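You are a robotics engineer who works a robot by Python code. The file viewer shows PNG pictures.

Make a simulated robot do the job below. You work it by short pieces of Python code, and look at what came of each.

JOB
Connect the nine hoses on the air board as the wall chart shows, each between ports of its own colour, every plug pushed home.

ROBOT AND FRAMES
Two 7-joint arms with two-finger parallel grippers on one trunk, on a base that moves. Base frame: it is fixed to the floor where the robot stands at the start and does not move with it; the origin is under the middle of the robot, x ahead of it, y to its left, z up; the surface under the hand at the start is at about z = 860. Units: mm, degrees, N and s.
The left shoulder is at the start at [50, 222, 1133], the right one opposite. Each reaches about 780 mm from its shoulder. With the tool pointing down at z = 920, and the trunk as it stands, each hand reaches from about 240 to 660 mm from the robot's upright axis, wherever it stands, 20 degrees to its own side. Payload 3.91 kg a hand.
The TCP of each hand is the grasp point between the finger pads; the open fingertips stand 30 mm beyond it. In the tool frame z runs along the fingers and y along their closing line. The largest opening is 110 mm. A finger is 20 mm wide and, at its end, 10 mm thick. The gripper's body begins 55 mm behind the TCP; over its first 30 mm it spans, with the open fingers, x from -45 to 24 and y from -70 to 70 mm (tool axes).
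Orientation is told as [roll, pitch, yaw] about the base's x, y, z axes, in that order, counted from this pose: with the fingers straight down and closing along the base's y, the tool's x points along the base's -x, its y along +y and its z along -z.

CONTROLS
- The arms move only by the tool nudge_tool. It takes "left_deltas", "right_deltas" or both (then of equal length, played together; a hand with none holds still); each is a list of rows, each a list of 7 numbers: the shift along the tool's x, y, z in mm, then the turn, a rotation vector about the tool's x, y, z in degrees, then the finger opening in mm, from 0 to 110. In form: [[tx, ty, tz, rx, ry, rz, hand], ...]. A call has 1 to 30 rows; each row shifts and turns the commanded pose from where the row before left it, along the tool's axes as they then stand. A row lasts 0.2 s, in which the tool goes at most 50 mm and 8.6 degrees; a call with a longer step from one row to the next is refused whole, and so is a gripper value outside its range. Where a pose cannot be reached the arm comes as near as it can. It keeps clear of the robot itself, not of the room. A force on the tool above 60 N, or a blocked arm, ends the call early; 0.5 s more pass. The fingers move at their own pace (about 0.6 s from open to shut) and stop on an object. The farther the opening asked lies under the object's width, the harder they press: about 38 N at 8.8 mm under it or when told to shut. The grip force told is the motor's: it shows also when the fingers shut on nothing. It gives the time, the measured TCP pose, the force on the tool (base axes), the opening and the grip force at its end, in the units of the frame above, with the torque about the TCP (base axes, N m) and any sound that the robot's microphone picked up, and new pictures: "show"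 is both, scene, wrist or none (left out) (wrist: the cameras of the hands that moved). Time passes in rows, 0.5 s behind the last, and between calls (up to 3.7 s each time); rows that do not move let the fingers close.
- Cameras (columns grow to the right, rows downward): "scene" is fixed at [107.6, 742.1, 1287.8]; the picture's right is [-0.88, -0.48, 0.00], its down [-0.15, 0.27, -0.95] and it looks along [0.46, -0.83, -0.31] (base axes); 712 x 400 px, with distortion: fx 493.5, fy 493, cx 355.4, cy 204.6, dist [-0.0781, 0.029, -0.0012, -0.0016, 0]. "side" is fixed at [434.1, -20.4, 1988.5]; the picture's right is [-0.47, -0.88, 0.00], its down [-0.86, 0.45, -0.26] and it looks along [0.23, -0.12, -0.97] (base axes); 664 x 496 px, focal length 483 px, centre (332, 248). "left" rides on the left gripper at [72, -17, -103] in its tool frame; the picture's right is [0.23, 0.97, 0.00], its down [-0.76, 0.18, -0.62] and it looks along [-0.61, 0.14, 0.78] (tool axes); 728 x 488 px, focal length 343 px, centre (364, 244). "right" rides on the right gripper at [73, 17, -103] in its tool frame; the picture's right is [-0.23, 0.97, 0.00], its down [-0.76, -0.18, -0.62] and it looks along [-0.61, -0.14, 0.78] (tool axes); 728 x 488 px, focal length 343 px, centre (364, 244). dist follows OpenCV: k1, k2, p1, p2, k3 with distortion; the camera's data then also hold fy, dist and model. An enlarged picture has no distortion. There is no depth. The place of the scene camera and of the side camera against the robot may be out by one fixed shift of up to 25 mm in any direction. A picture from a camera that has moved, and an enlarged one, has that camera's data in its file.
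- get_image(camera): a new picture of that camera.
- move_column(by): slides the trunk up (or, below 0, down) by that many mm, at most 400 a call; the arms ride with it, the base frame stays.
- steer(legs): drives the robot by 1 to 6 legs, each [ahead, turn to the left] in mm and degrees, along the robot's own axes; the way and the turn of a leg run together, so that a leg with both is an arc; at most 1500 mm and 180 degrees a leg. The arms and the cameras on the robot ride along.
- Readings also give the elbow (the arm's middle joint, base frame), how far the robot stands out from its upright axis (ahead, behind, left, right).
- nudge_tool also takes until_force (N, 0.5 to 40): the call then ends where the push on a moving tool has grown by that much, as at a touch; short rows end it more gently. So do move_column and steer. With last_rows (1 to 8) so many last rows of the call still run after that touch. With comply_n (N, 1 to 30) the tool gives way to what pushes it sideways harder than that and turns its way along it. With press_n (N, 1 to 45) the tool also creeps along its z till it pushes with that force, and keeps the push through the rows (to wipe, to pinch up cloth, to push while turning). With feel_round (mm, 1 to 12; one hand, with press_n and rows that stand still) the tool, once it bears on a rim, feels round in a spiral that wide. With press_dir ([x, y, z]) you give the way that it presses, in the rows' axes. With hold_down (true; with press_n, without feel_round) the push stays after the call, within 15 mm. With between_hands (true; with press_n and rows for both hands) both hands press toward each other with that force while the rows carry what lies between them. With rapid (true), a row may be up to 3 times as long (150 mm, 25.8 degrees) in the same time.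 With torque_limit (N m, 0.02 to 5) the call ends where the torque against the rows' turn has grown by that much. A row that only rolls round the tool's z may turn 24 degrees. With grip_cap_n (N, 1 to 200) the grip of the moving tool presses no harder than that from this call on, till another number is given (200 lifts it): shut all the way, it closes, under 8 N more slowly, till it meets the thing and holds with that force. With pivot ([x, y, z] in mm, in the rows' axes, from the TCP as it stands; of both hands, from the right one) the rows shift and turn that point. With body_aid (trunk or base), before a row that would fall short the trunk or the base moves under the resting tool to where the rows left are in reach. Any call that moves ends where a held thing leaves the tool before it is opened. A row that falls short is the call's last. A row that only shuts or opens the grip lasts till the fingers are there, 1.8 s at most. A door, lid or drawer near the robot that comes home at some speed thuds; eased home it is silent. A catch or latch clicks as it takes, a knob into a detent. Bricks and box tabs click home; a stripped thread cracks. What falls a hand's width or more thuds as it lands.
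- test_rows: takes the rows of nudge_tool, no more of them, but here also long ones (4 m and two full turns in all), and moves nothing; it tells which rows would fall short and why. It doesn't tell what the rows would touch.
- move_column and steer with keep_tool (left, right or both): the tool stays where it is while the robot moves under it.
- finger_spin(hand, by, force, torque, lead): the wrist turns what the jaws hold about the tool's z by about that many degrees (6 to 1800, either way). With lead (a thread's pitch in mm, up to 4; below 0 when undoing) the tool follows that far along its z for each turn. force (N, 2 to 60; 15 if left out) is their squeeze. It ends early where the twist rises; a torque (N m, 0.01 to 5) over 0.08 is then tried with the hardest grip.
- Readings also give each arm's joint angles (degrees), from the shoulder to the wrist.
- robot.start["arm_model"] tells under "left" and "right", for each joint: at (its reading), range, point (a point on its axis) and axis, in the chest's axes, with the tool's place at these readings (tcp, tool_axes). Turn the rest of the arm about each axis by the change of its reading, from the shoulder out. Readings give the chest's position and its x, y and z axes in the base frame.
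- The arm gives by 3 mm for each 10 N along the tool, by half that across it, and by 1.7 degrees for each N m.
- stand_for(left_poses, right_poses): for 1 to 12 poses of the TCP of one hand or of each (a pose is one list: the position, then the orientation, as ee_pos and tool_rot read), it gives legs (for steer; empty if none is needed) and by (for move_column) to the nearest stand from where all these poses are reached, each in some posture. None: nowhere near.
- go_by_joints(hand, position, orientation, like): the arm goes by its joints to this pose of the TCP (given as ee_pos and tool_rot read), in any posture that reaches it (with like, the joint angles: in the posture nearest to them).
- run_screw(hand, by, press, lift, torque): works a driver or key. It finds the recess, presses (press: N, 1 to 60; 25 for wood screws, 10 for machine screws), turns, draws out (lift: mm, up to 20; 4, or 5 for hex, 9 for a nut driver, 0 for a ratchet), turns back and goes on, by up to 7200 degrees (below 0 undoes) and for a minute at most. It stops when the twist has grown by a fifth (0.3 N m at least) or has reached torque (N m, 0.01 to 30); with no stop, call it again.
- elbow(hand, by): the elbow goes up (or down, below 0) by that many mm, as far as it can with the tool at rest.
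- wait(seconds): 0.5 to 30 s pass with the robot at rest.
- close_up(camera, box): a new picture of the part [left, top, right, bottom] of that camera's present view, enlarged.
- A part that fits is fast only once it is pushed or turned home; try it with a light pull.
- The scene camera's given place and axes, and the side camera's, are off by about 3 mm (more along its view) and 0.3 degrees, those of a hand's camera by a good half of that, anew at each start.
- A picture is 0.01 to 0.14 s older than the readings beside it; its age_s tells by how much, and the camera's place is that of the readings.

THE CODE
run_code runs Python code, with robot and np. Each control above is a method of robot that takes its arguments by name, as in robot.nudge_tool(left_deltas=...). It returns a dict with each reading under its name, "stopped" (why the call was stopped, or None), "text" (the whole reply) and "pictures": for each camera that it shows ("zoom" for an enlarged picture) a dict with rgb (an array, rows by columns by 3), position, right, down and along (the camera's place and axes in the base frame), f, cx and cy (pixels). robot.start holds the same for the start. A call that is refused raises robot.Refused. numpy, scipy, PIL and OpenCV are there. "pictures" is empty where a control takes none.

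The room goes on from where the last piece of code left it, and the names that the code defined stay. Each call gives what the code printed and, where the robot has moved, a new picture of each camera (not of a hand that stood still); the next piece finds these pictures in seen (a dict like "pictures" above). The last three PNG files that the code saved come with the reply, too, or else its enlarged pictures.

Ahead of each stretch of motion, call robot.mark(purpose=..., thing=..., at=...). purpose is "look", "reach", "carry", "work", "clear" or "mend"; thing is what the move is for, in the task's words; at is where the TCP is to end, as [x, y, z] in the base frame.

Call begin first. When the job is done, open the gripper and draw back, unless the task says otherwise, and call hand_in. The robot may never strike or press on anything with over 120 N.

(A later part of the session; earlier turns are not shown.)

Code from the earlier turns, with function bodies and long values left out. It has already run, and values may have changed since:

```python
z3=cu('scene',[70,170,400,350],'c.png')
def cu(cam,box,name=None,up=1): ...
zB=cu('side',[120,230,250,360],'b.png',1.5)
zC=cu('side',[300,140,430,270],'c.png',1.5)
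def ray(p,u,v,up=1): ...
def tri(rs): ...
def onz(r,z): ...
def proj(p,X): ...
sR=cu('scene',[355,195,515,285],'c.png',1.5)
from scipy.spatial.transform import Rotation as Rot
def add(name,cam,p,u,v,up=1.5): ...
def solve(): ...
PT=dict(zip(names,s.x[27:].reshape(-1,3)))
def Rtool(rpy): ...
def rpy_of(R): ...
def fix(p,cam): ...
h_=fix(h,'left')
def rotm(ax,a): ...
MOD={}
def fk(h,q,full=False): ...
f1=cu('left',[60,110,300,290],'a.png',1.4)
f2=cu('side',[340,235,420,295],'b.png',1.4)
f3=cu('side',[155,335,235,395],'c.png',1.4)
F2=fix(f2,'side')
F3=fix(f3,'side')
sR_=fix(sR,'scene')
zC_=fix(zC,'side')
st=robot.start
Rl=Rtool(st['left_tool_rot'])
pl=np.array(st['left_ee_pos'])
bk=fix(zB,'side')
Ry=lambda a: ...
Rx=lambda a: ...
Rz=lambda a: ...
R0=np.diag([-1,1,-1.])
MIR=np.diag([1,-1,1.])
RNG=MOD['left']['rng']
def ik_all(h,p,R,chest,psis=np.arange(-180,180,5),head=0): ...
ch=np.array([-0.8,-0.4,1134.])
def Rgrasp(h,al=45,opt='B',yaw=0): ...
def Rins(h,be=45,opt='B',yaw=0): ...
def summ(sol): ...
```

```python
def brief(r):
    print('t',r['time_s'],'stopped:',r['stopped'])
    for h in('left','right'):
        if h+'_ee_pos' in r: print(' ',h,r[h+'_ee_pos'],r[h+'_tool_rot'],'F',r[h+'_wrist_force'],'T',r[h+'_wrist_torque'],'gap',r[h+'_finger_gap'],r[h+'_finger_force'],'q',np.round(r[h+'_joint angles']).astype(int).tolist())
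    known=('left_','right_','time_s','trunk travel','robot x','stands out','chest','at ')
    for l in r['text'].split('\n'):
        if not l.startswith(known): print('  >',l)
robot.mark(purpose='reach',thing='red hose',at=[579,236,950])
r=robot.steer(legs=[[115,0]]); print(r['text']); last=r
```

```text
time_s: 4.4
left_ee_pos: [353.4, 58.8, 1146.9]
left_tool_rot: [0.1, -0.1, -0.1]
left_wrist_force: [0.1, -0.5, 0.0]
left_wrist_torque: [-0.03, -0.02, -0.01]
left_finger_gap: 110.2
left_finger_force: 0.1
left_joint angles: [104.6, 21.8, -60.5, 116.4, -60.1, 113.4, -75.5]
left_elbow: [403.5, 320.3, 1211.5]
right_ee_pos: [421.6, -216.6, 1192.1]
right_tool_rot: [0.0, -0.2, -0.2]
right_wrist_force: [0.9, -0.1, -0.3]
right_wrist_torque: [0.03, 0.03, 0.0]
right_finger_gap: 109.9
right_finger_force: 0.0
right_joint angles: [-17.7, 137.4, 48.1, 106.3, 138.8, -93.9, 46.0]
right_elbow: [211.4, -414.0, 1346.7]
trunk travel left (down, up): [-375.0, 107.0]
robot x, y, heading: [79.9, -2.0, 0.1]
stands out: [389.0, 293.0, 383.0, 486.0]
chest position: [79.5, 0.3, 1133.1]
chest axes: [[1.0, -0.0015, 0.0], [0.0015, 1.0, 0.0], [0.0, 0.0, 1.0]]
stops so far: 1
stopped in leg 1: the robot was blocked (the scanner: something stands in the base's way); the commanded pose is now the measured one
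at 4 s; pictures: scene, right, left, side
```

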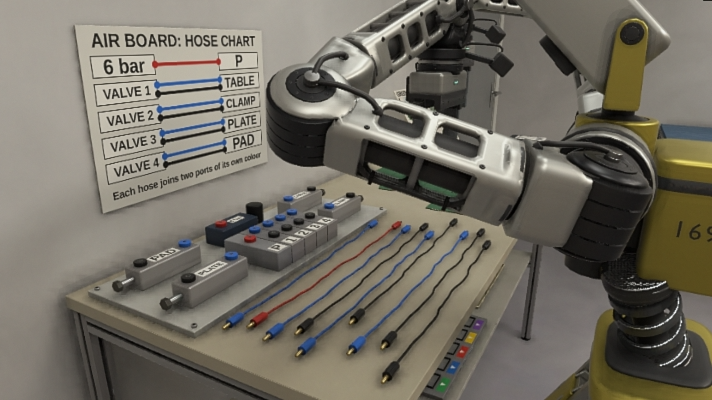

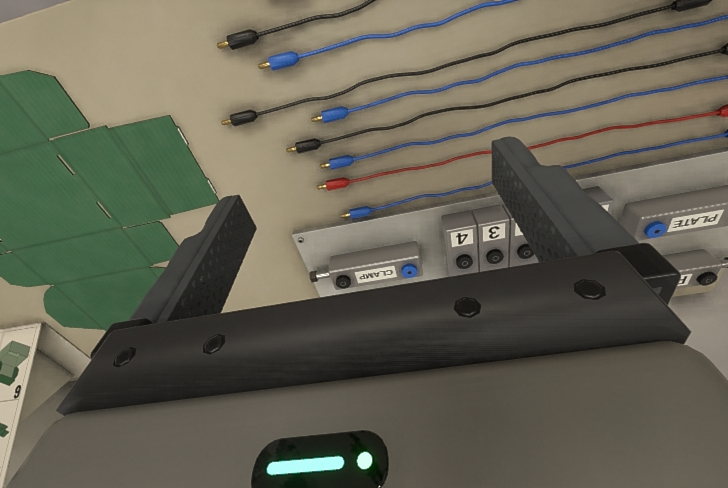

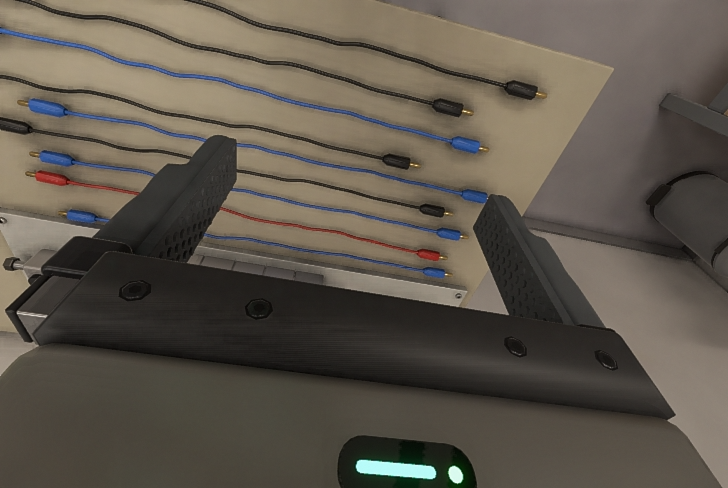

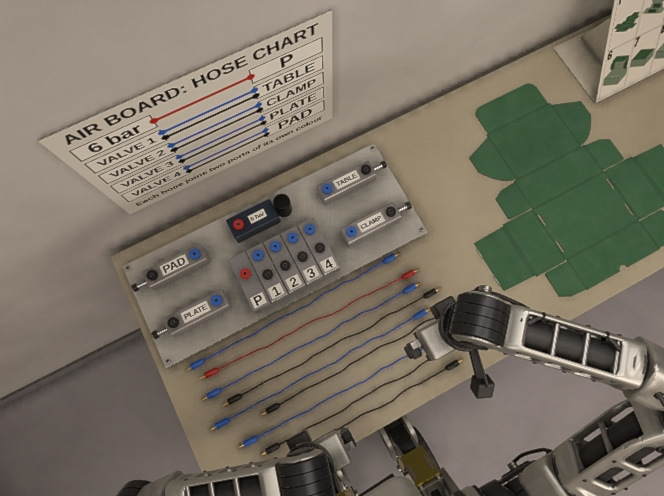

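```python
chest=np.array(last['chest position'])
TIP=np.array([0,0,30.])
def best(h,tip,R,pref=None,si=0,wi=0):
    sol=[x for x in ik_all(h,np.array(tip)-30*R[:,2],R,chest) if x[1]==si and x[2]==wi]
    if not sol: return None
    return max(sol,key=lambda x:x[3]) if pref is None else min(sol,key=lambda x:abs(x[0]-pref))
for be in (50,52,55,58):
  for yaw in (15,20,28):
    b=best('right',[845.7,8.7,928],Rins('right',be,'B',yaw),100); print(be,yaw,None if b is None else b[4])
tg={'left':([578.5,216,990],Rgrasp('left',45)),'right':([566,-295,990],Rgrasp('right',35))}
for h in tg:
    b=best(h,*tg[h],120); print(h,b)
    q0=np.array(last[h+'_joint angles'])
    for t in np.linspace(0,1,11):
        p,R,P,A=fk(h,q0+(b[4]-q0)*t,True); print('  ',round(t,1),'tip',p+chest+30*R[:,2],'cam',p+chest+R@[81,0,-115],'wrist',P[5]+chest,'elbow',P[3]+chest)
```

```text
50 15 None
50 20 None
50 28 None
52 15 [  84.9   -8.9 -101.8   20.1   77.8  -32.    26.6]
52 20 [  84.9   -7.3 -101.7   20.3   86.9  -30.2   14.8]
52 28 [  84.    -9.7 -101.6   10.4  111.4  -31.1  -15.3]
55 15 [  84.7   -5.2 -102.    27.9   67.3  -29.8   37.5]
55 20 [  84.7   -3.5 -101.9   28.    76.9  -27.    25.4]
55 28 [  84.4   -3.2 -101.7   23.6  100.7  -25.3   -3. ]
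58 15 [  84.2   -2.8 -102.3   32.8   57.7  -28.    47.1]
58 20 [  84.2   -1.1 -102.2   32.9   67.3  -24.3   35. ]
58 28 [  83.9   -0.3 -101.9   29.3   93.8  -20.9    4.1]
left (np.int64(120), 0, 0, np.float64(4.9356425805573), array([ 110.1,   14.3, -118.5,   78.9,   89.7, -110.1,  -34.8]), array([ 407.6,  279.1, 1224.7]))
   0.0 tip [ 352.1   60.7 1117. ] cam [ 271.1   60.5 1262. ] wrist [ 352.1   60.4 1337. ] elbow [ 400.7  316.8 1213.9]
   0.1 tip [ 294.6   -9.7 1125.7] cam [ 274.4   22.8 1287.3] wrist [ 376.7   45.5 1322.2] elbow [ 401.8  312.3 1215.2]
   0.2 tip [ 267.8  -79.9 1171.4] cam [ 302.6  -14.  1319.8] wrist [ 401.2   33.2 1304.9] elbow [ 402.9  307.9 1216.3]
   0.3 tip [ 297.  -145.1 1228.8] cam [ 361.   -43.9 1343.8] wrist [ 425.6   24.1 1285.5] elbow [ 403.9  303.7 1217.4]
   0.4 tip [ 383.6 -191.5 1265. ] cam [ 441.7  -57.7 1344.4] wrist [ 449.6   18.3 1264.8] elbow [ 404.7  299.6 1218.5]
   0.5 tip [ 504.2 -201.2 1256.4] cam [ 526.1  -47.7 1316. ] wrist [ 473.1   16.2 1243.2] elbow [ 405.4  295.8 1219.5]
   0.6 tip [ 620.4 -162.5 1200.7] cam [ 592.6  -12.1 1265.6] wrist [ 496.    17.8 1221.4] elbow [ 406.1  292.1 1220.5]
   0.7 tip [ 694.5  -78.5 1116.9] cam [ 626.6   41.4 1209.6] wrist [ 518.1   23.2 1200.1] elbow [ 406.6  288.6 1221.5]
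   0.8 tip [ 706.    31.3 1036.3] cam [ 626.4   98.5 1165.7] wrist [ 539.3   32.3 1179.9] elbow [ 407.1  285.3 1222.5]
   0.9 tip [658.7 138.  988.7] cam [ 604.   144.5 1145.4] wrist [ 559.5   44.8 1161.5] elbow [ 407.4  282.1 1223.6]
   1.0 tip [578.4 216.  989.9] cam [ 578.5  170.8 1149.7] wrist [ 578.5   60.5 1145.5] elbow [ 407.7  279.2 1224.7]
right (np.int64(120), 0, 0, np.float64(15.852534279940471), array([ 118.5,   31.2, -124.7,   90.3,   92.2,  -99.1,  -40.5]), array([ 366.3, -361.8, 1248.6]))
   0.0 tip [ 420.9 -216.1 1162.2] cam [ 339.8 -216.  1307.2] wrist [ 420.7 -216.2 1382.2] elbow [ 211.9 -412.4 1347.3]
   0.1 tip [ 426.6 -307.1 1165.8] cam [ 334.7 -308.9 1304.2] wrist [ 408.8 -324.1 1384.5] elbow [ 159.9 -454.2 1317.8]
   0.2 tip [ 419.7 -376.2 1140.3] cam [ 322.5 -389.4 1274.3] wrist [ 392.9 -416.5 1354.9] elbow [ 126.2 -487.  1269.8]
   0.3 tip [ 417.3 -410.8 1091.5] cam [ 319.7 -444.6 1221.6] wrist [ 390.6 -477.6 1299.4] elbow [ 117. -509. 1213.]
   0.4 tip [ 427.4 -408.  1035. ] cam [ 336.  -467.8 1160.1] wrist [ 411.1 -498.1 1235.1] elbow [ 133.5 -519.  1158.9]
   0.5 tip [ 447.3 -375.2  985.7] cam [ 371.1 -460.2 1106.3] wrist [ 450.9 -477.3 1180.6] elbow [ 171.8 -516.8 1118.4]
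   0.6 tip [ 469.5 -327.6  951.2] cam [ 417.2 -429.2 1071.7] wrist [ 497.  -422.7 1147.7] elbow [ 223.9 -502.9 1099.6]
   0.7 tip [ 489.4 -283.6  931.8] cam [ 464.7 -385.6 1060.6] wrist [ 535.  -348.3 1137.1] elbow [ 279.2 -478.5 1106.2]
   0.8 tip [ 509.1 -259.3  927. ] cam [ 507.  -340.8 1071.7] wrist [ 556.9 -271.3 1141.4] elbow [ 326.8 -445.6 1137.3]
   0.9 tip [ 534.5 -263.5  942.2] cam [ 541.3 -303.5 1103.2] wrist [ 564.7 -207.7 1152.8] elbow [ 357.8 -406.  1187.4]
   1.0 tip [ 566.1 -295.   990. ] cam [ 566.1 -278.2 1155.2] wrist [ 566.  -168.8 1170.2] elbow [ 366.2 -361.9 1248.5]
at 4 s; pictures: none, as the robot has not moved
```

```python
R=Rgrasp('right',35); tip=np.array([560,-380,1020.])
b=best('right',tip,R,115); print(b)
robot.mark(purpose='reach',thing='red hose, right plug',at=(tip-30*R[:,2]).tolist())
try:
    r=robot.go_by_joints(hand='right',position=(tip-30*R[:,2]).tolist(),orientation=rpy_of(R).tolist(),like=b[4].tolist()); brief(r); last=r
except robot.Refused as ex: print('refused',ex)
```

```text
(np.int64(115), 0, 0, np.float64(14.401959866783585), array([ 123.7,   43.3, -126.4,   91.6,   86.6, -100.6,  -51.7]), array([ 325.3, -414.4, 1249.5]))
t 10.0 stopped: None
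  left [353.5, 58.9, 1146.9] [0.1, -0.1, -0.1] F [-0.3, 0.2, -1.1] T [-0.03, -0.03, 0.0] gap 110.2 0.1 q [105, 22, -60, 116, -60, 114, -76]
  right [559.6, -363.2, 1044.5] [0.1, 34.9, 90.2] F [-0.4, -0.6, 0.1] T [0.02, -0.02, 0.03] gap 109.9 0.0 q [124, 43, -127, 92, 87, -100, -52]
  > stops so far: 1
at 10 s; pictures: scene, right, side
```

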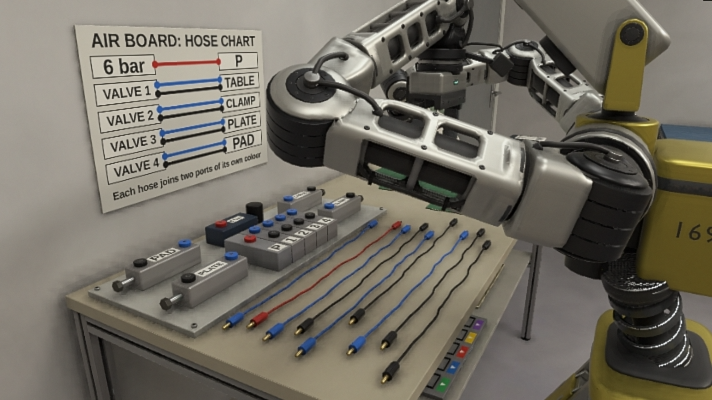

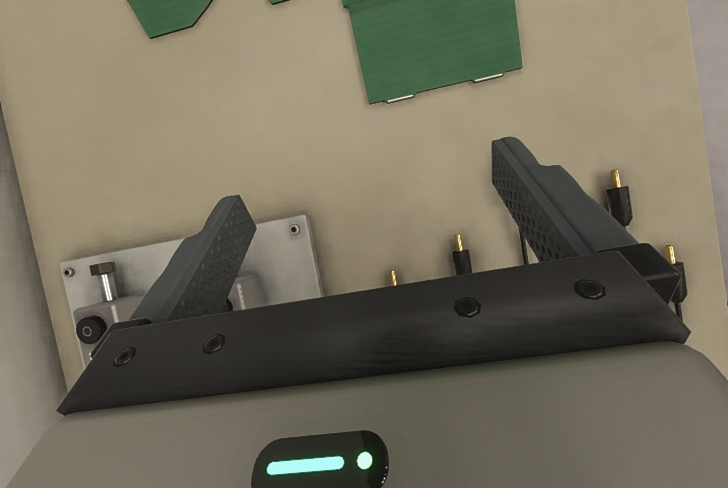

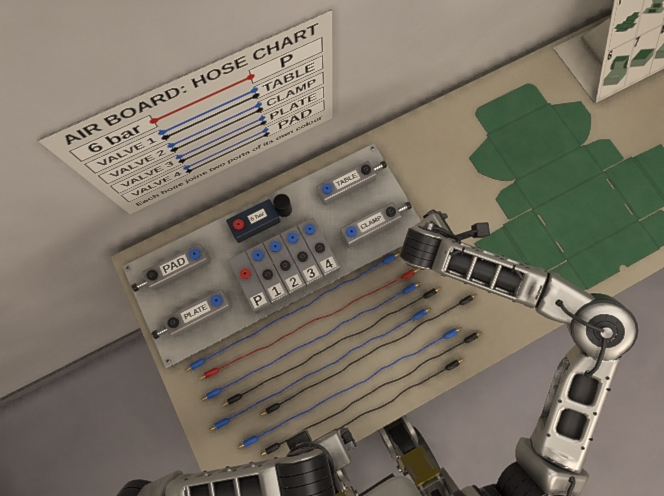

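```python
R=Rgrasp('left',35); tip=np.array([565,270,1010.])
b=best('left',tip,R,115); print(b)
q0=np.array(last['left_joint angles'])
for t in np.linspace(0,1,11):
    p,R_,P,A=fk('left',q0+(b[4]-q0)*t,True); print('  ',round(t,1),'tip',p+chest+30*R_[:,2])
robot.mark(purpose='reach',thing='red hose, left plug',at=(tip-30*R[:,2]).tolist())
try:
    r=robot.go_by_joints(hand='left',position=(tip-30*R[:,2]).tolist(),orientation=rpy_of(R).tolist(),like=b[4].tolist()); brief(r); last=r
except robot.Refused as ex: print('refused',ex)
```

```text
(np.int64(115), 0, 0, np.float64(9.431972712078874), array([ 116. ,   29.6, -117. ,   88.8,   91.4, -105.6,  -39.3]), array([ 374. ,  353.8, 1242.3]))
   0.0 tip [ 352.5   60.8 1117.6]
   0.1 tip [ 296.2   -1.6 1127.1]
   0.2 tip [ 269.   -64.4 1173.3]
   0.3 tip [ 295.  -121.6 1234.6]
   0.4 tip [ 377.8 -158.9 1280.2]
   0.5 tip [ 496.5 -159.3 1285.5]
   0.6 tip [ 613.5 -113.1 1243. ]
   0.7 tip [ 690.2  -24.9 1166. ]
   0.8 tip [ 702.9   85.6 1082.6]
   0.9 tip [ 652.8  191.4 1023.4]
   1.0 tip [ 564.9  270.  1009.9]
t 15.5 stopped: None
  left [565.2, 252.7, 1035.9] [0.3, 35.1, -89.7] F [-0.6, 0.1, 0.4] T [-0.02, -0.01, -0.01] gap 110.2 0.2 q [119, 29, -121, 89, 94, -103, -39]
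  right [559.5, -362.8, 1044.0] [0.2, 34.9, 90.2] F [0.0, -0.8, -0.3] T [0.02, 0.0, 0.0] gap 109.9 0.0 q [125, 43, -128, 92, 88, -99, -52]
  > stops so far: 1
at 16 s; pictures: scene, left, side
```

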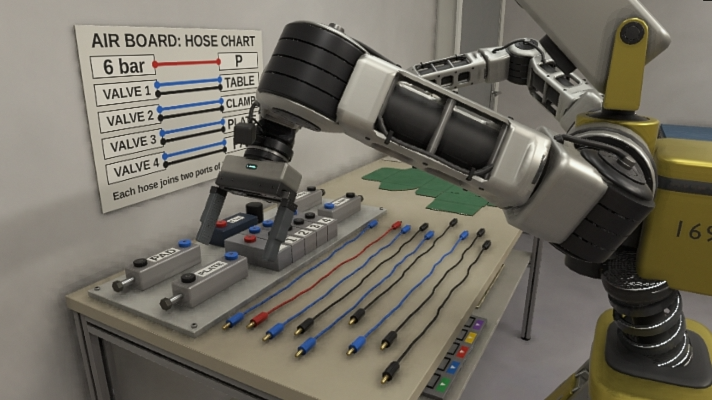

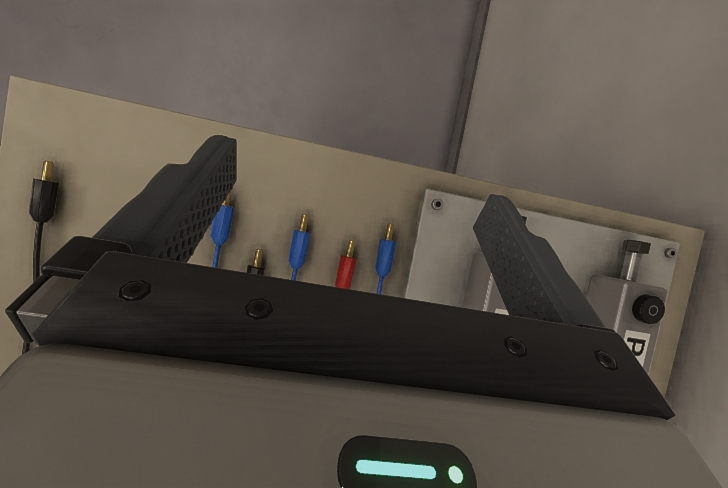

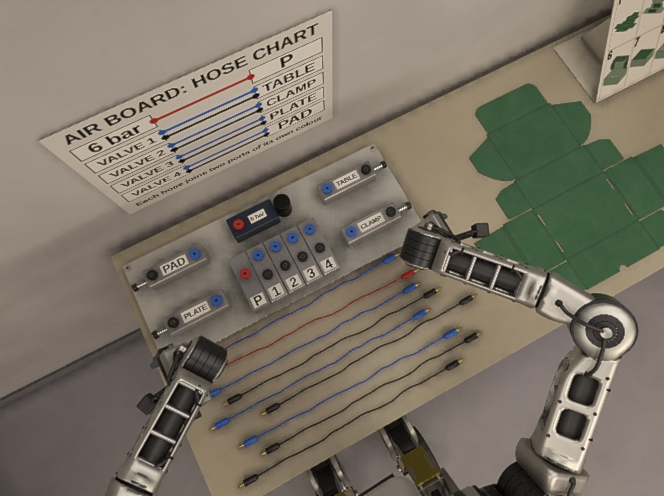

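```python
from scipy.interpolate import PchipInterpolator, CubicSpline
from scipy.spatial.transform import RotationSpline, Slerp
H=('left','right')
print(last['chest position'])
def pose(h,r=None):
    r=r or last
    R=Rtool(r[h+'_tool_rot']); return np.array(r[h+'_ee_pos'])+30*R[:,2],R
GR={'left':110.,'right':110.}
def plan(way,v=32,w=7.0,tail=0,nmin=3,start=None,ease=True):
    """way: {hand:[(tip,R,grip),...]} with equal counts; smooth path through the points"""
    N=400; n=len(next(iter(way.values()))); P={}
    full={h:[((start or {}).get(h) or (*pose(h),GR[h]))]+list(wl) for h,wl in way.items()}
    seg=np.zeros(n)
    for h,wl in full.items():
        for i in range(n):
            seg[i]=max(seg[i],np.linalg.norm(np.array(wl[i+1][0])-wl[i][0])/v,np.degrees(Rot.from_matrix(wl[i][1].T@wl[i+1][1]).magnitude())/w,0.2)
    ks=np.r_[0,np.cumsum(seg)]; ks/=ks[-1]; ss=np.linspace(0,1,N)
    fn={}
    cost=np.zeros(N-1)
    for h,wl in full.items():
        fp=PchipInterpolator(ks,np.array([x[0] for x in wl],float)); fr=Slerp(ks,Rot.from_matrix([x[1] for x in wl])); fg=PchipInterpolator(ks,[x[2] for x in wl])
        fn[h]=(fp,fr,fg); Rs=fr(ss); tc=fp(ss)-30*Rs.as_matrix()[:,:,2]
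        cost=np.maximum(cost,np.maximum(np.linalg.norm(np.diff(tc,axis=0),axis=1)/v,np.degrees((Rs[:-1].inv()*Rs[1:]).magnitude())/w))
    cum=np.r_[0,np.cumsum(cost+1e-9)]; T=cum[-1]
    k=max(nmin,int(np.ceil(T+(1.6 if ease else 0))))
    wts=np.ones(k)
    if ease and k>=3:
        wts[0]=.5; wts[-1]=.35
        if k>=5: wts[-2]=.75; wts[1]=.9
    sv=np.interp(np.cumsum(wts)/wts.sum()*T,cum,ss); sv[-1]=1
    out={};poses={}
    for h,(fp,fr,fg) in fn.items():
        tip,R,_=full[h][0]; p=np.array(tip)-30*R[:,2]; rows=[];poses[h]=[]
        for s_ in sv:
            R2=fr(s_).as_matrix(); p2=fp(s_)-30*R2[:,2]
            rows.append([*map(float,R.T@(p2-p)),*map(float,np.degrees(Rot.from_matrix(R.T@R2).as_rotvec())),float(np.clip(fg(s_),0,110))]); p,R=p2,R2
            poses[h].append((fp(s_),R2))
        rows+=[[0,0,0,0,0,0,rows[-1][6]]]*tail
        out[h+'_deltas']=rows
    return out,poses
def run(rows,**kw):
    global last
    r=robot.nudge_tool(**rows,**kw); last=r
    for h in H:
        if h+'_deltas' in rows: GR[h]=rows[h+'_deltas'][-1][6]
    brief(r); print('  chest',r['chest position'],'tips',pose('left')[0],pose('right')[0]); return r
def test(rows):
    r=robot.test_rows(**rows); print('TEST',len(next(iter(rows.values()))),'rows:',r['text']); return r
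def tcp(tip,R): return [round(float(x),1) for x in np.array(tip)-30*R[:,2]]
ZT=859.
def grasp_pose(h,face,al,yaw=0,clear=3.0):
    """tip centre for a plug whose front face centre is at face (x,y), lowest finger corner on the table"""
    R=Rgrasp(h,al,'B',yaw); a=Rz(yaw)@np.array([0,1. if h=='left' else -1.,0])
    tip=np.array([face[0],face[1],ZT])-a*(clear+10*np.cos(np.radians(al))); tip[2]+=10*np.sin(np.radians(al))
    return tip,R
def face_of(n,side):
    t,r_=PT[side+'t'+str(n)],PT[side+'r'+str(n)]; return (t+(r_-t)*14.3/np.linalg.norm(r_-t))[:2]
gl=grasp_pose('left',face_of(2,'L'),45); gr=grasp_pose('right',face_of(2,'R'),35); print(gl[0],gr[0])
up=lambda z:np.array([0,0,z*1.])
rows,ps=plan({'left':[(gl[0]+up(35),gl[1],24)],'right':[(gr[0]+up(35),gr[1],24)]})
t_=test(rows)
```

```text
[80.4, 0.8, 1133.4]
[579.2 216.  866.1] [ 565.7 -294.   864.7]
TEST 7 rows: every row is in reach
at 16 s; pictures: scene, side
```

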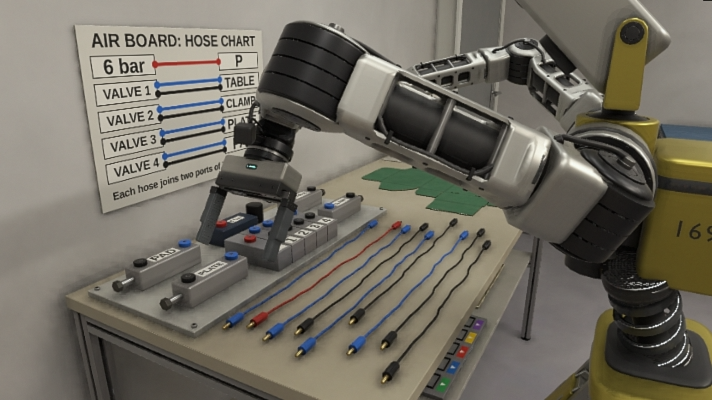

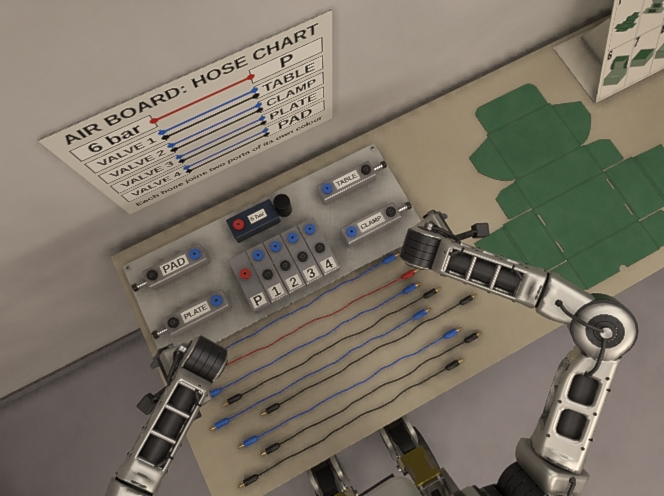

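```python
keep={}
keep['L0a']=cu('left',[200,170,460,310]); keep['L0b']=cu('left',[590,220,710,350]); keep['R0a']=cu('right',[50,200,320,350]); keep['R0b']=cu('right',[370,150,700,300]); keep['pose0']=last
robot.mark(purpose='reach',thing='red hose, both plugs',at=tcp(*gl))
r=run(rows)
zl=cu('left',[270,130,450,290],'a.png',1.4); zr=cu('right',[270,130,450,290],'b.png',1.4)
```

```text
t 17.4 stopped: None
  left [578.4, 195.1, 919.5] [-0.4, 44.6, -90.2] F [-0.5, -0.5, -0.1] T [0.02, 0.01, -0.02] gap 24.0 0.1 q [103, 11, -126, 77, 89, -100, -30]
  right [566.0, -276.5, 924.5] [-0.1, 35.2, 89.9] F [0.2, -0.2, 0.1] T [0.02, -0.01, 0.02] gap 24.3 0.0 q [108, 30, -127, 90, 86, -91, -34]
  > left joints allow a turn about the tool's z of: [140.0, -200.0]
  > right joints allow a turn about the tool's z of: [200.0, -130.0]
  > stops so far: 1
  chest [80.5, 0.8, 1133.7] tips [578.3 216.2 898.1] [ 566.  -293.8  900. ]
at 17 s; pictures: scene, right, left, side, a.png, b.png
```

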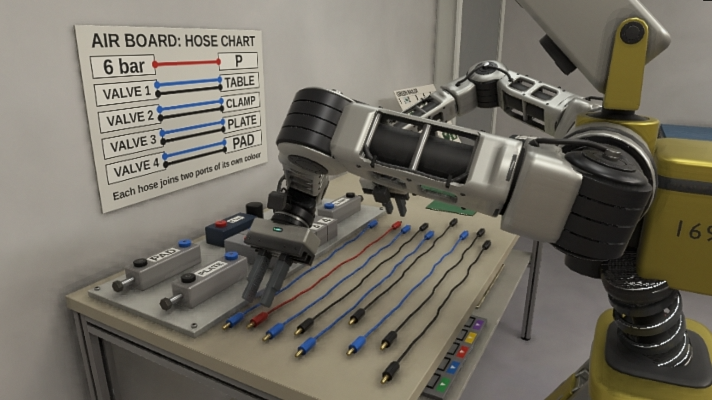

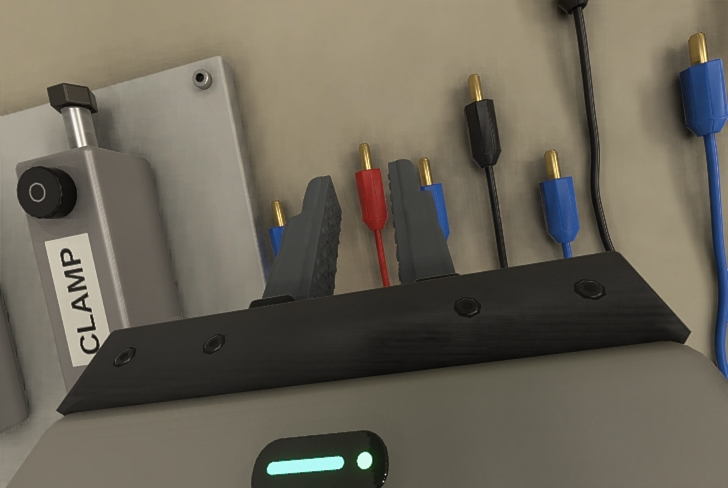

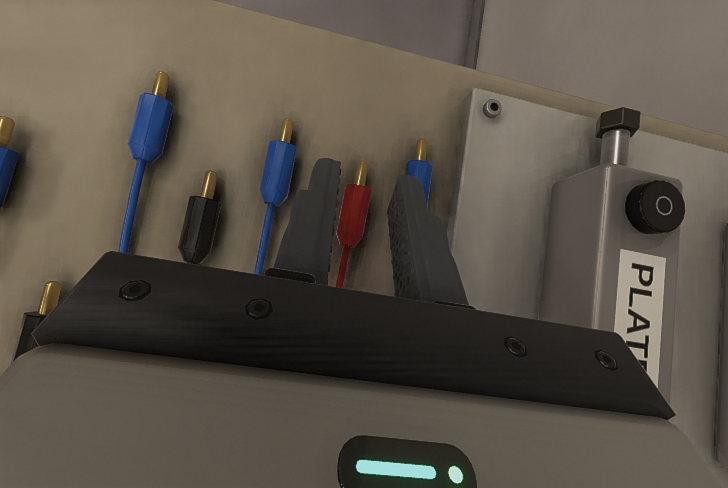

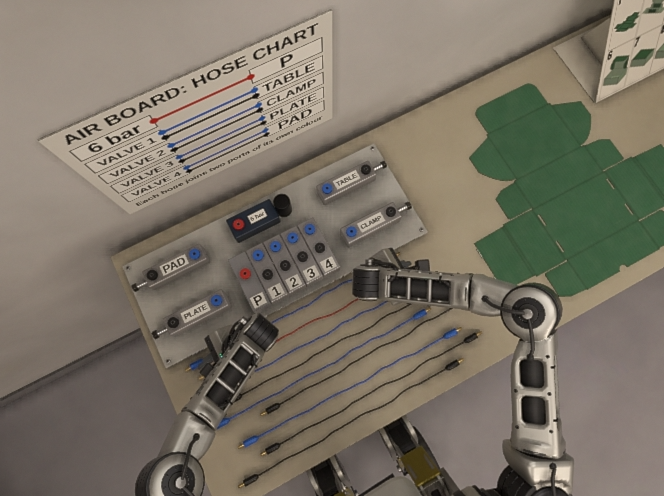

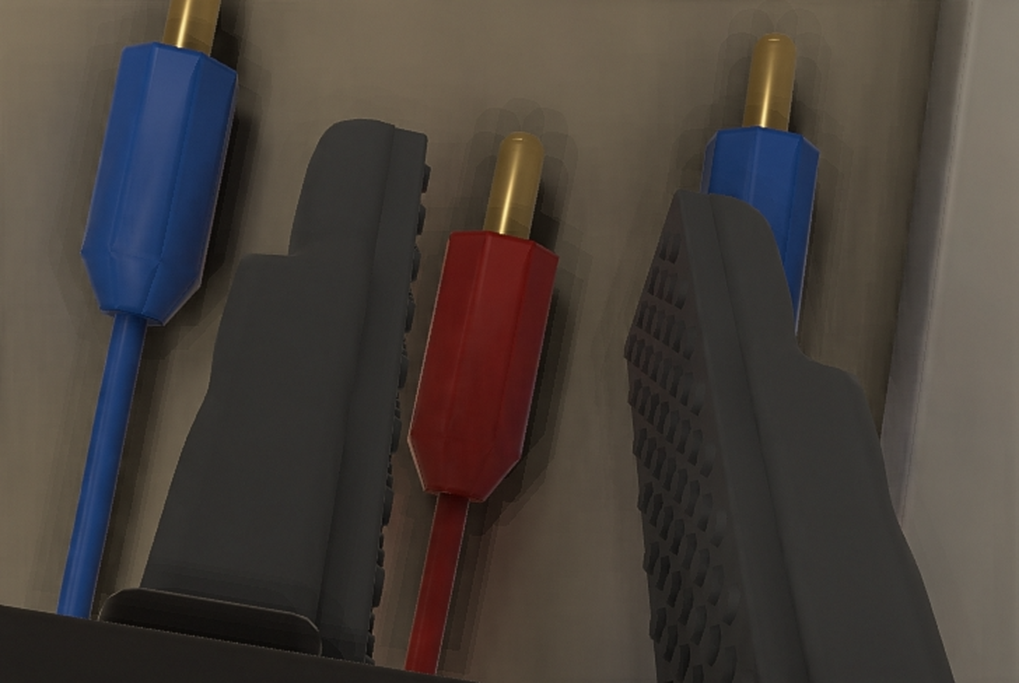

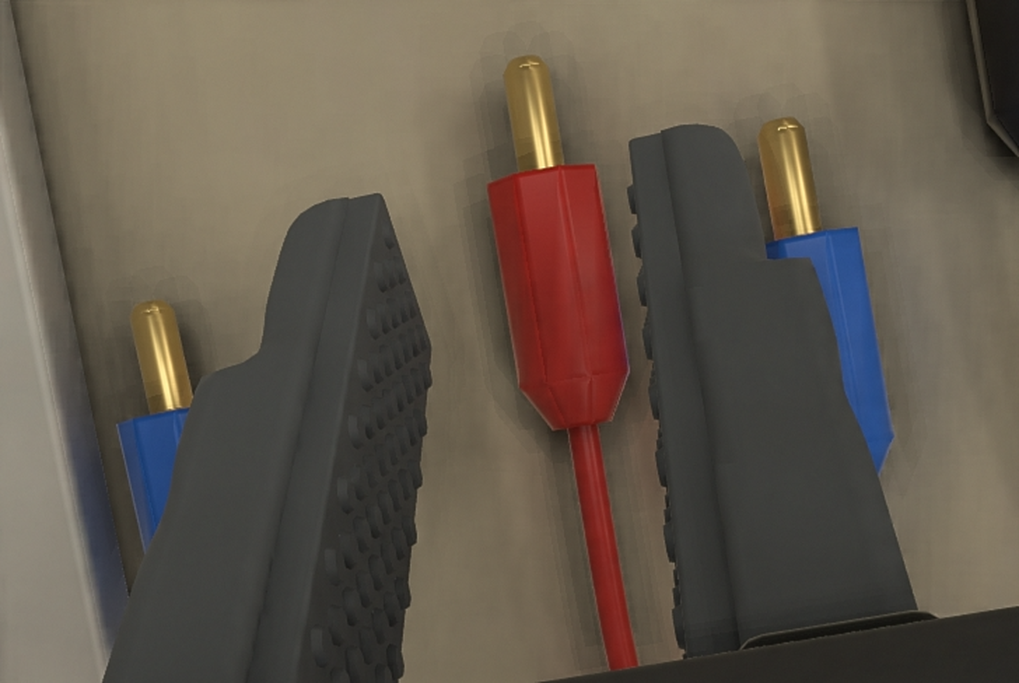

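```python
def toolray(h,p,u,v,upf=1,r=None):
    r=r or last; R=Rtool(r[h+'_tool_rot']); t=np.array(r[h+'_ee_pos']); o,d=ray(p,u,v,upf); return R.T@(o-t),R.T@d
for h,z,pts,fin in(('left',zl,[(524,132),(507,235),(455,496),(776,34),(768,128),(130,316)],[(427,133,-12),(679,191,12),(625,350,12)]),('right',zr,[(524,56),(540,168),(583,426),(149,301),(778,118)],[(380,194,-12),(630,139,12),(432,360,-12)])):
    print(h,[onz(ray(z,u,v,1.4),865.5)[:2].round(1).tolist() for u,v in pts])
    for u,v,y in fin:
        o,d=toolray(h,z,u,v,1.4); print('  cam',o,' at z=30',o+d*(30-o[2])/d[2],' at x=10',o+d*((10 if v<300 else -10)-o[0])/d[0])
print(PT['Lt2'],PT['Lr2'],PT['Lt1'],PT['Lr3'],PT['Rt2'],PT['Rr2'],PT['Rt1'],PT['Rt3'])
```

```text
left [[580.8, 240.0], [580.9, 226.3], [580.0, 192.4], [611.5, 260.4], [612.4, 247.6], [537.4, 206.9]]
  cam [  72.9  -15.4 -104.4]  at z=30 [  9.8 -10.7  30. ]  at x=10 [ 10.  -10.7  29.7]
  cam [  72.9  -15.4 -104.4]  at z=30 [ 9.5 15.3 30. ]  at x=10 [10.  15.  28.8]
  cam [  72.9  -15.4 -104.4]  at z=30 [-10.2  15.1  30. ]  at x=10 [-10.   15.   29.6]
right [[566.7, -320.3], [567.2, -306.2], [567.9, -273.2], [621.3, -299.9], [537.2, -306.1]]
  cam [  72.4   16.3 -104.1]  at z=30 [  8.2 -13.9  30. ]  at x=10 [ 10.  -13.1  26.3]
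  cam [  72.4   16.3 -104.1]  at z=30 [ 8.4 11.8 30. ]  at x=10 [10.  11.9 26.7]
  cam [  72.4   16.3 -104.1]  at z=30 [-12.4 -14.1  30. ]  at x=10 [-10.  -13.3  26.3]
[579.9 240.4 864.6] [577.5 192.1 866.1] [610.8 260.6 864.7] [535.  206.6 866.2] [ 565.4 -319.4  865.3] [ 566.5 -272.2  865.5] [ 620.  -299.   865.4] [ 535.3 -305.5  865.5]
at 17 s; pictures: none, as the robot has not moved
```

```python
for k in range(2):
    r=robot.get_image(camera='left'); print(r.keys()); print(r['text']); p=r['pictures']['left']; print(p['position'],p['along'].round(4).tolist(),p['right'].round(4).tolist())
print(zl['position'],seen['left']['position'],zr['position'],seen['right']['position'])
```

```text
dict_keys(['stopped', 'text', 'taken', 'pictures'])
taken
[ 563.7  173.7 1045.1] [0.1366, 0.1176, -0.9836] [0.9743, 0.1634, 0.1548]
dict_keys(['stopped', 'text', 'taken', 'pictures'])
taken
[ 563.7  173.7 1045.1] [0.1366, 0.1176, -0.9836] [0.9743, 0.1634, 0.1548]
[ 563.7  173.7 1045.1] [ 563.7  173.7 1045.1] [ 549.5 -275.6 1051.3] [ 549.5 -275.6 1051.3]
at 17 s; pictures: none, as the robot has not moved
```

```python
def camT(p):
    U,_,Vt=np.linalg.svd(np.c_[p['right'],p['down'],p['along']]); return np.array(p['position'],float),U@Vt
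MNT={}
for h in H:
    R=Rtool(st[h+'_tool_rot']); c,Rc=camT(st['pictures'][h]); MNT[h]=(R.T@(c-st[h+'_ee_pos']),R.T@Rc); print(h,MNT[h][0].round(2).tolist(),MNT[h][1].round(4).tolist())
def pose_from_pic(h,p):
    c,Rc=camT(p); R=Rc@MNT[h][1].T; return c-R@MNT[h][0],R
for h,p in(('left',zl),('right',zr),('left',keep['L0a']),('right',keep['R0a'])):
    t,R=pose_from_pic(h,p); print(h,t,rpy_of(R).round(2).tolist())
print(tcp(gl[0]+up(35),gl[1]),tcp(gr[0]+up(35),gr[1]))
def toolray(h,p,u,v,upf=1):
    t,R=pose_from_pic(h,p); o,d=ray(p,u,v,upf); return R.T@(o-t),R.T@d
for h,z,fin in(('left',zl,[(427,133,-12),(679,191,12),(625,350,12)]),('right',zr,[(380,194,-12),(630,139,12),(432,360,-12)])):
    for u,v,y in fin:
        o,d=toolray(h,z,u,v,1.4); print(h,' at z=30',o+d*(30-o[2])/d[2],' at x=10',o+d*((10 if v<300 else -10)-o[0])/d[0])
```

```text
left [72.32, -16.42, -102.46] [[0.2259, -0.7636, -0.6049], [0.9741, 0.178, 0.1392], [0.0014, -0.6207, 0.784]]
right [74.45, 15.37, -103.93] [[-0.2272, -0.7626, -0.6057], [0.9738, -0.1787, -0.1403], [-0.0012, -0.6217, 0.7833]]
left [579.8 193.9 921.3] [-0.2, 44.46, -90.07]
right [ 565.3 -274.3  923.5] [-0.22, 35.04, 90.0]
left [ 564.8  251.7 1034.6] [0.38, 34.93, -89.72]
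right [ 558.8 -361.3 1043.6] [0.12, 34.82, 90.23]
[579.2, 194.8, 922.3] [565.7, -276.8, 924.3]
left  at z=30 [ 10.5 -12.2  30. ]  at x=10 [ 10.  -12.2  31.2]
left  at z=30 [10.1 13.4 30. ]  at x=10 [10.  13.4 30.3]
left  at z=30 [-9.2 13.2 30. ]  at x=10 [-10.   13.4  31.3]
right  at z=30 [ 11.  -14.5  30. ]  at x=10 [ 10.  -14.9  32. ]
right  at z=30 [11.1 11.2 30. ]  at x=10 [10.  11.1 32.3]
right  at z=30 [ -9.5 -14.7  30. ]  at x=10 [-10.  -14.9  30.8]
at 17 s; pictures: none, as the robot has not moved
```

```python
MNT['left']=(np.array([72.2,-17.0,-102.7]),MNT['left'][1]); MNT['right']=(np.array([73.3,17.1,-103.3]),MNT['right'][1])
CP={}
PAIRS={'left':[],'right':[]}
def refresh(hs=H):
    for h in hs:
        p=robot.get_image(camera=h)['pictures'][h]; t,R=pose_from_pic(h,p); CP[h]=(t+30*R[:,2],R)
def pose(h,r=None): return CP[h]
def run(rows,**kw):
    global last
    r=robot.nudge_tool(**rows,**kw); last=r
    for h in H:
        if h+'_deltas' in rows: GR[h]=rows[h+'_deltas'][-1][6]
    brief(r); refresh()
    for h in H:
        if h+'_deltas' in rows: PAIRS[h].append((np.array(r[h+'_ee_pos']),Rtool(r[h+'_tool_rot']),CP[h]))
    print('  chest',r['chest position'],'tips',CP['left'][0],rpy_of(CP['left'][1]),CP['right'][0],rpy_of(CP['right'][1])); return r
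refresh(); print(CP['left'][0],CP['right'][0])
ZT=859.3
gl=grasp_pose('left',(580.7,226.0),45,-1); gr=grasp_pose('right',(567.2,-306.2),35,-1.5); print(gl[0],gr[0])
rows,ps=plan({'left':[(gl[0]+up(14),gl[1],22),(*gl,22)],'right':[(gr[0]+up(14),gr[1],22),(*gr,22)]},v=12,tail=2)
r=run(rows)
zl=cu('left',[270,130,450,290],'a.png',1.4); zr=cu('right',[270,130,450,290],'b.png',1.4)
```

```text
[580.3 215.1 899.8] [ 567.1 -292.1  900.1]
[580.5 215.9 866.4] [ 567.5 -295.   865. ]
t 18.9 stopped: None
  left [577.9, 196.0, 888.5] [0.1, 45.5, -90.9] F [0.2, 0.9, 4.5] T [0.11, 0.03, -0.04] gap 22.5 0.1 q [99, 10, -128, 76, 86, -98, -28]
  right [568.4, -280.3, 890.2] [-0.1, 35.0, 88.4] F [1.2, 0.9, 0.8] T [0.01, -0.03, 0.0] gap 22.0 0.1 q [102, 30, -125, 87, 83, -91, -33]
  > left joints allow a turn about the tool's z of: [140.0, -200.0]
  > right joints allow a turn about the tool's z of: [210.0, -140.0]
  > stops so far: 1
  chest [79.5, -0.5, 1133.1] tips [578.2 215.9 866.9] [  0.2  45.4 -90.9] [ 568.6 -295.8  866.7] [-0.2 35.  88.4]
at 19 s; pictures: scene, right, left, side, a.png, b.png
```

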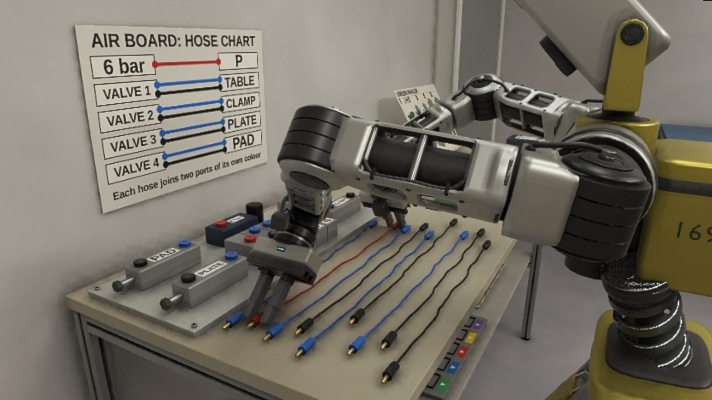

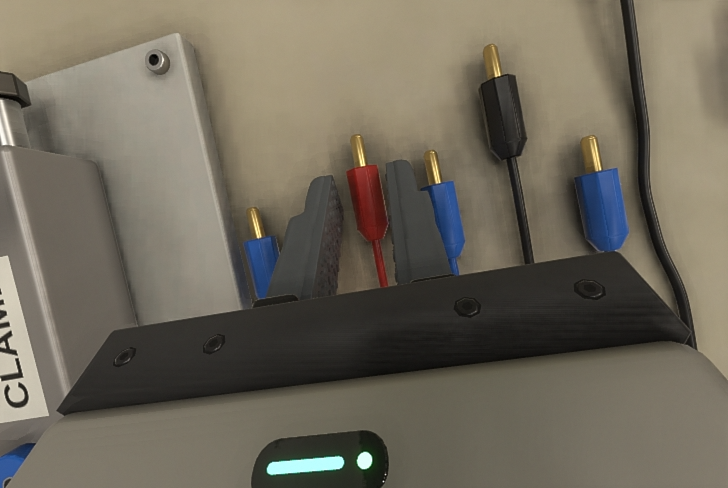

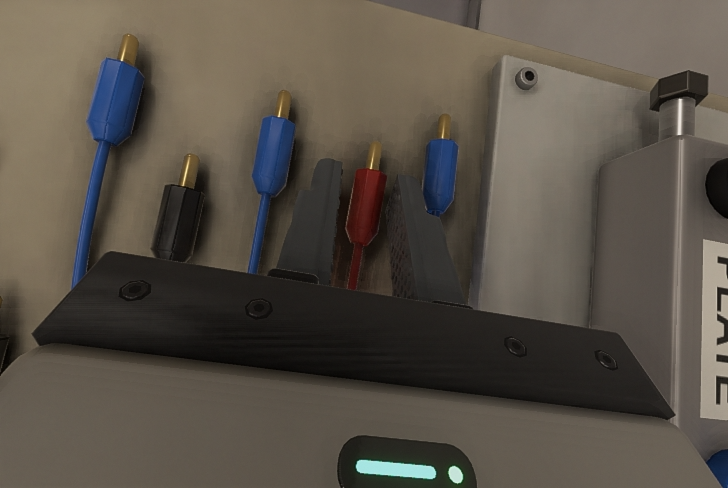

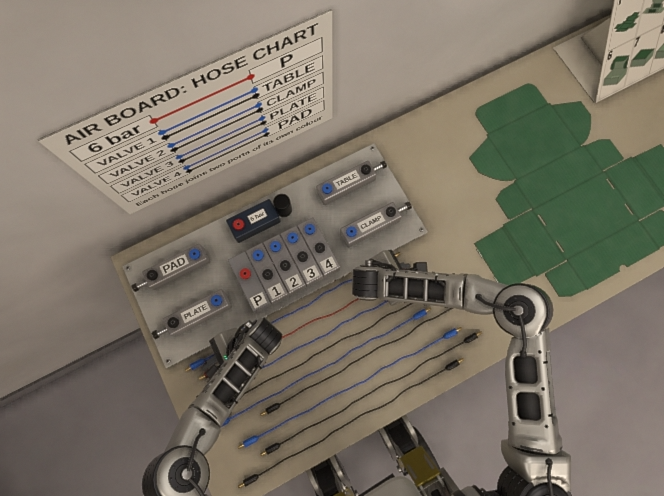

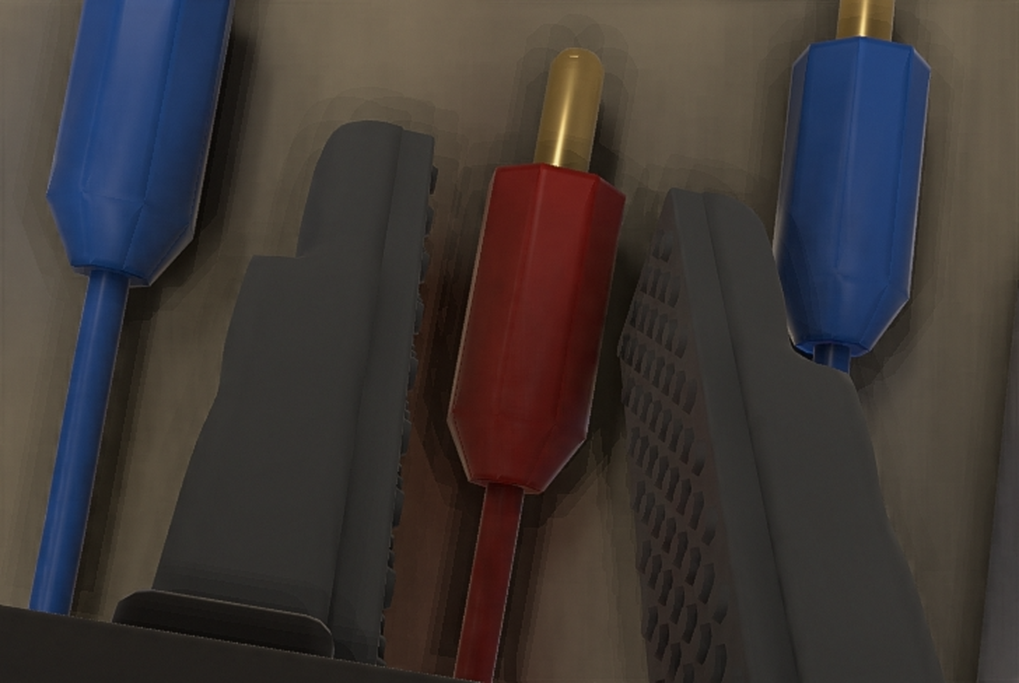

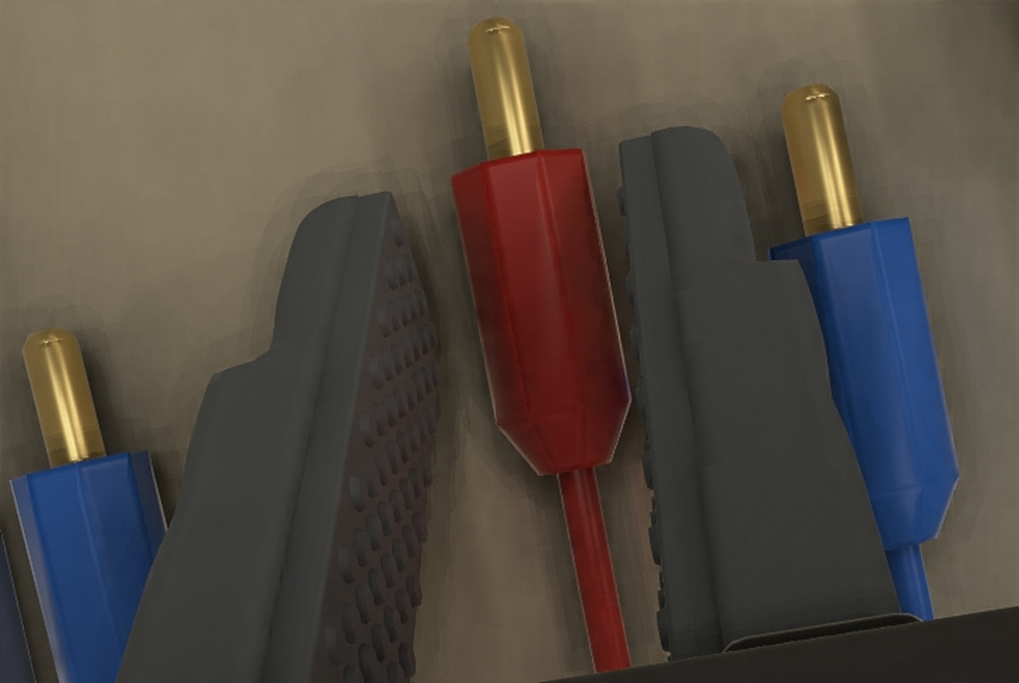

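```python
CMD={'left':gl,'right':gr}
def pose(h,r=None): return CMD[h]
def run(rows,**kw):
    global last
    r=robot.nudge_tool(**rows,**kw); last=r
    for h in H:
        if h+'_deltas' in rows:
            GR[h]=rows[h+'_deltas'][-1][6]; tip,R=CMD[h]; p=tip-30*R[:,2]
            for x in rows[h+'_deltas']: p=p+R@np.array(x[:3]); R=R@Rot.from_rotvec(np.radians(x[3:6])).as_matrix()
            CMD[h]=(p+30*R[:,2],R)
    brief(r); refresh()
    for h in H:
        Rm=Rtool(r[h+'_tool_rot']); tm=np.array(r[h+'_ee_pos'])+30*Rm[:,2]
        print('  ',h,'cmd',CMD[h][0],'read-cmd',tm-CMD[h][0],'cam-cmd',CP[h][0]-CMD[h][0],'rot',np.degrees(Rot.from_matrix(Rm@CMD[h][1].T).as_rotvec()))
    print('   chest',r['chest position']); return r
def grip(g,hs=H,n=1,**kw): return run({h+'_deltas':[[0,0,0,0,0,0,g]]*n for h in hs},**kw)
r=grip(0)
zl=cu('left',[300,130,420,260],'a.png',1.4); zr=cu('right',[310,130,430,260],'b.png',1.4)
```

```text
t 19.5 stopped: None
  left [577.0, 195.8, 888.2] [0.2, 45.8, -90.9] F [-0.5, 0.4, 4.8] T [0.03, 0.05, -0.02] gap 12.7 37.8 q [99, 10, -128, 76, 86, -98, -28]
  right [567.9, -280.5, 890.2] [-0.1, 35.0, 88.4] F [0.1, 0.1, -0.8] T [-0.02, 0.01, 0.02] gap 12.5 38.0 q [102, 30, -125, 87, 83, -91, -33]
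  > left joints allow a turn about the tool's z of: [140.0, -200.0]
  > right joints allow a turn about the tool's z of: [210.0, -140.0]
  > stops so far: 1
   left cmd [580.5 215.9 866.4] read-cmd [-3.1  1.4  0.9] cam-cmd [-3.1  0.6  1.1] rot [ 0.8 -0.2 -0. ]
   right cmd [ 567.5 -295.   865. ] read-cmd [-0.  -2.7  0.6] cam-cmd [ 0.7 -0.8  1.7] rot [-0.  -0.1 -0. ]
   chest [79.4, -0.6, 1133.1]
at 20 s; pictures: scene, right, left, side, a.png, b.png
```

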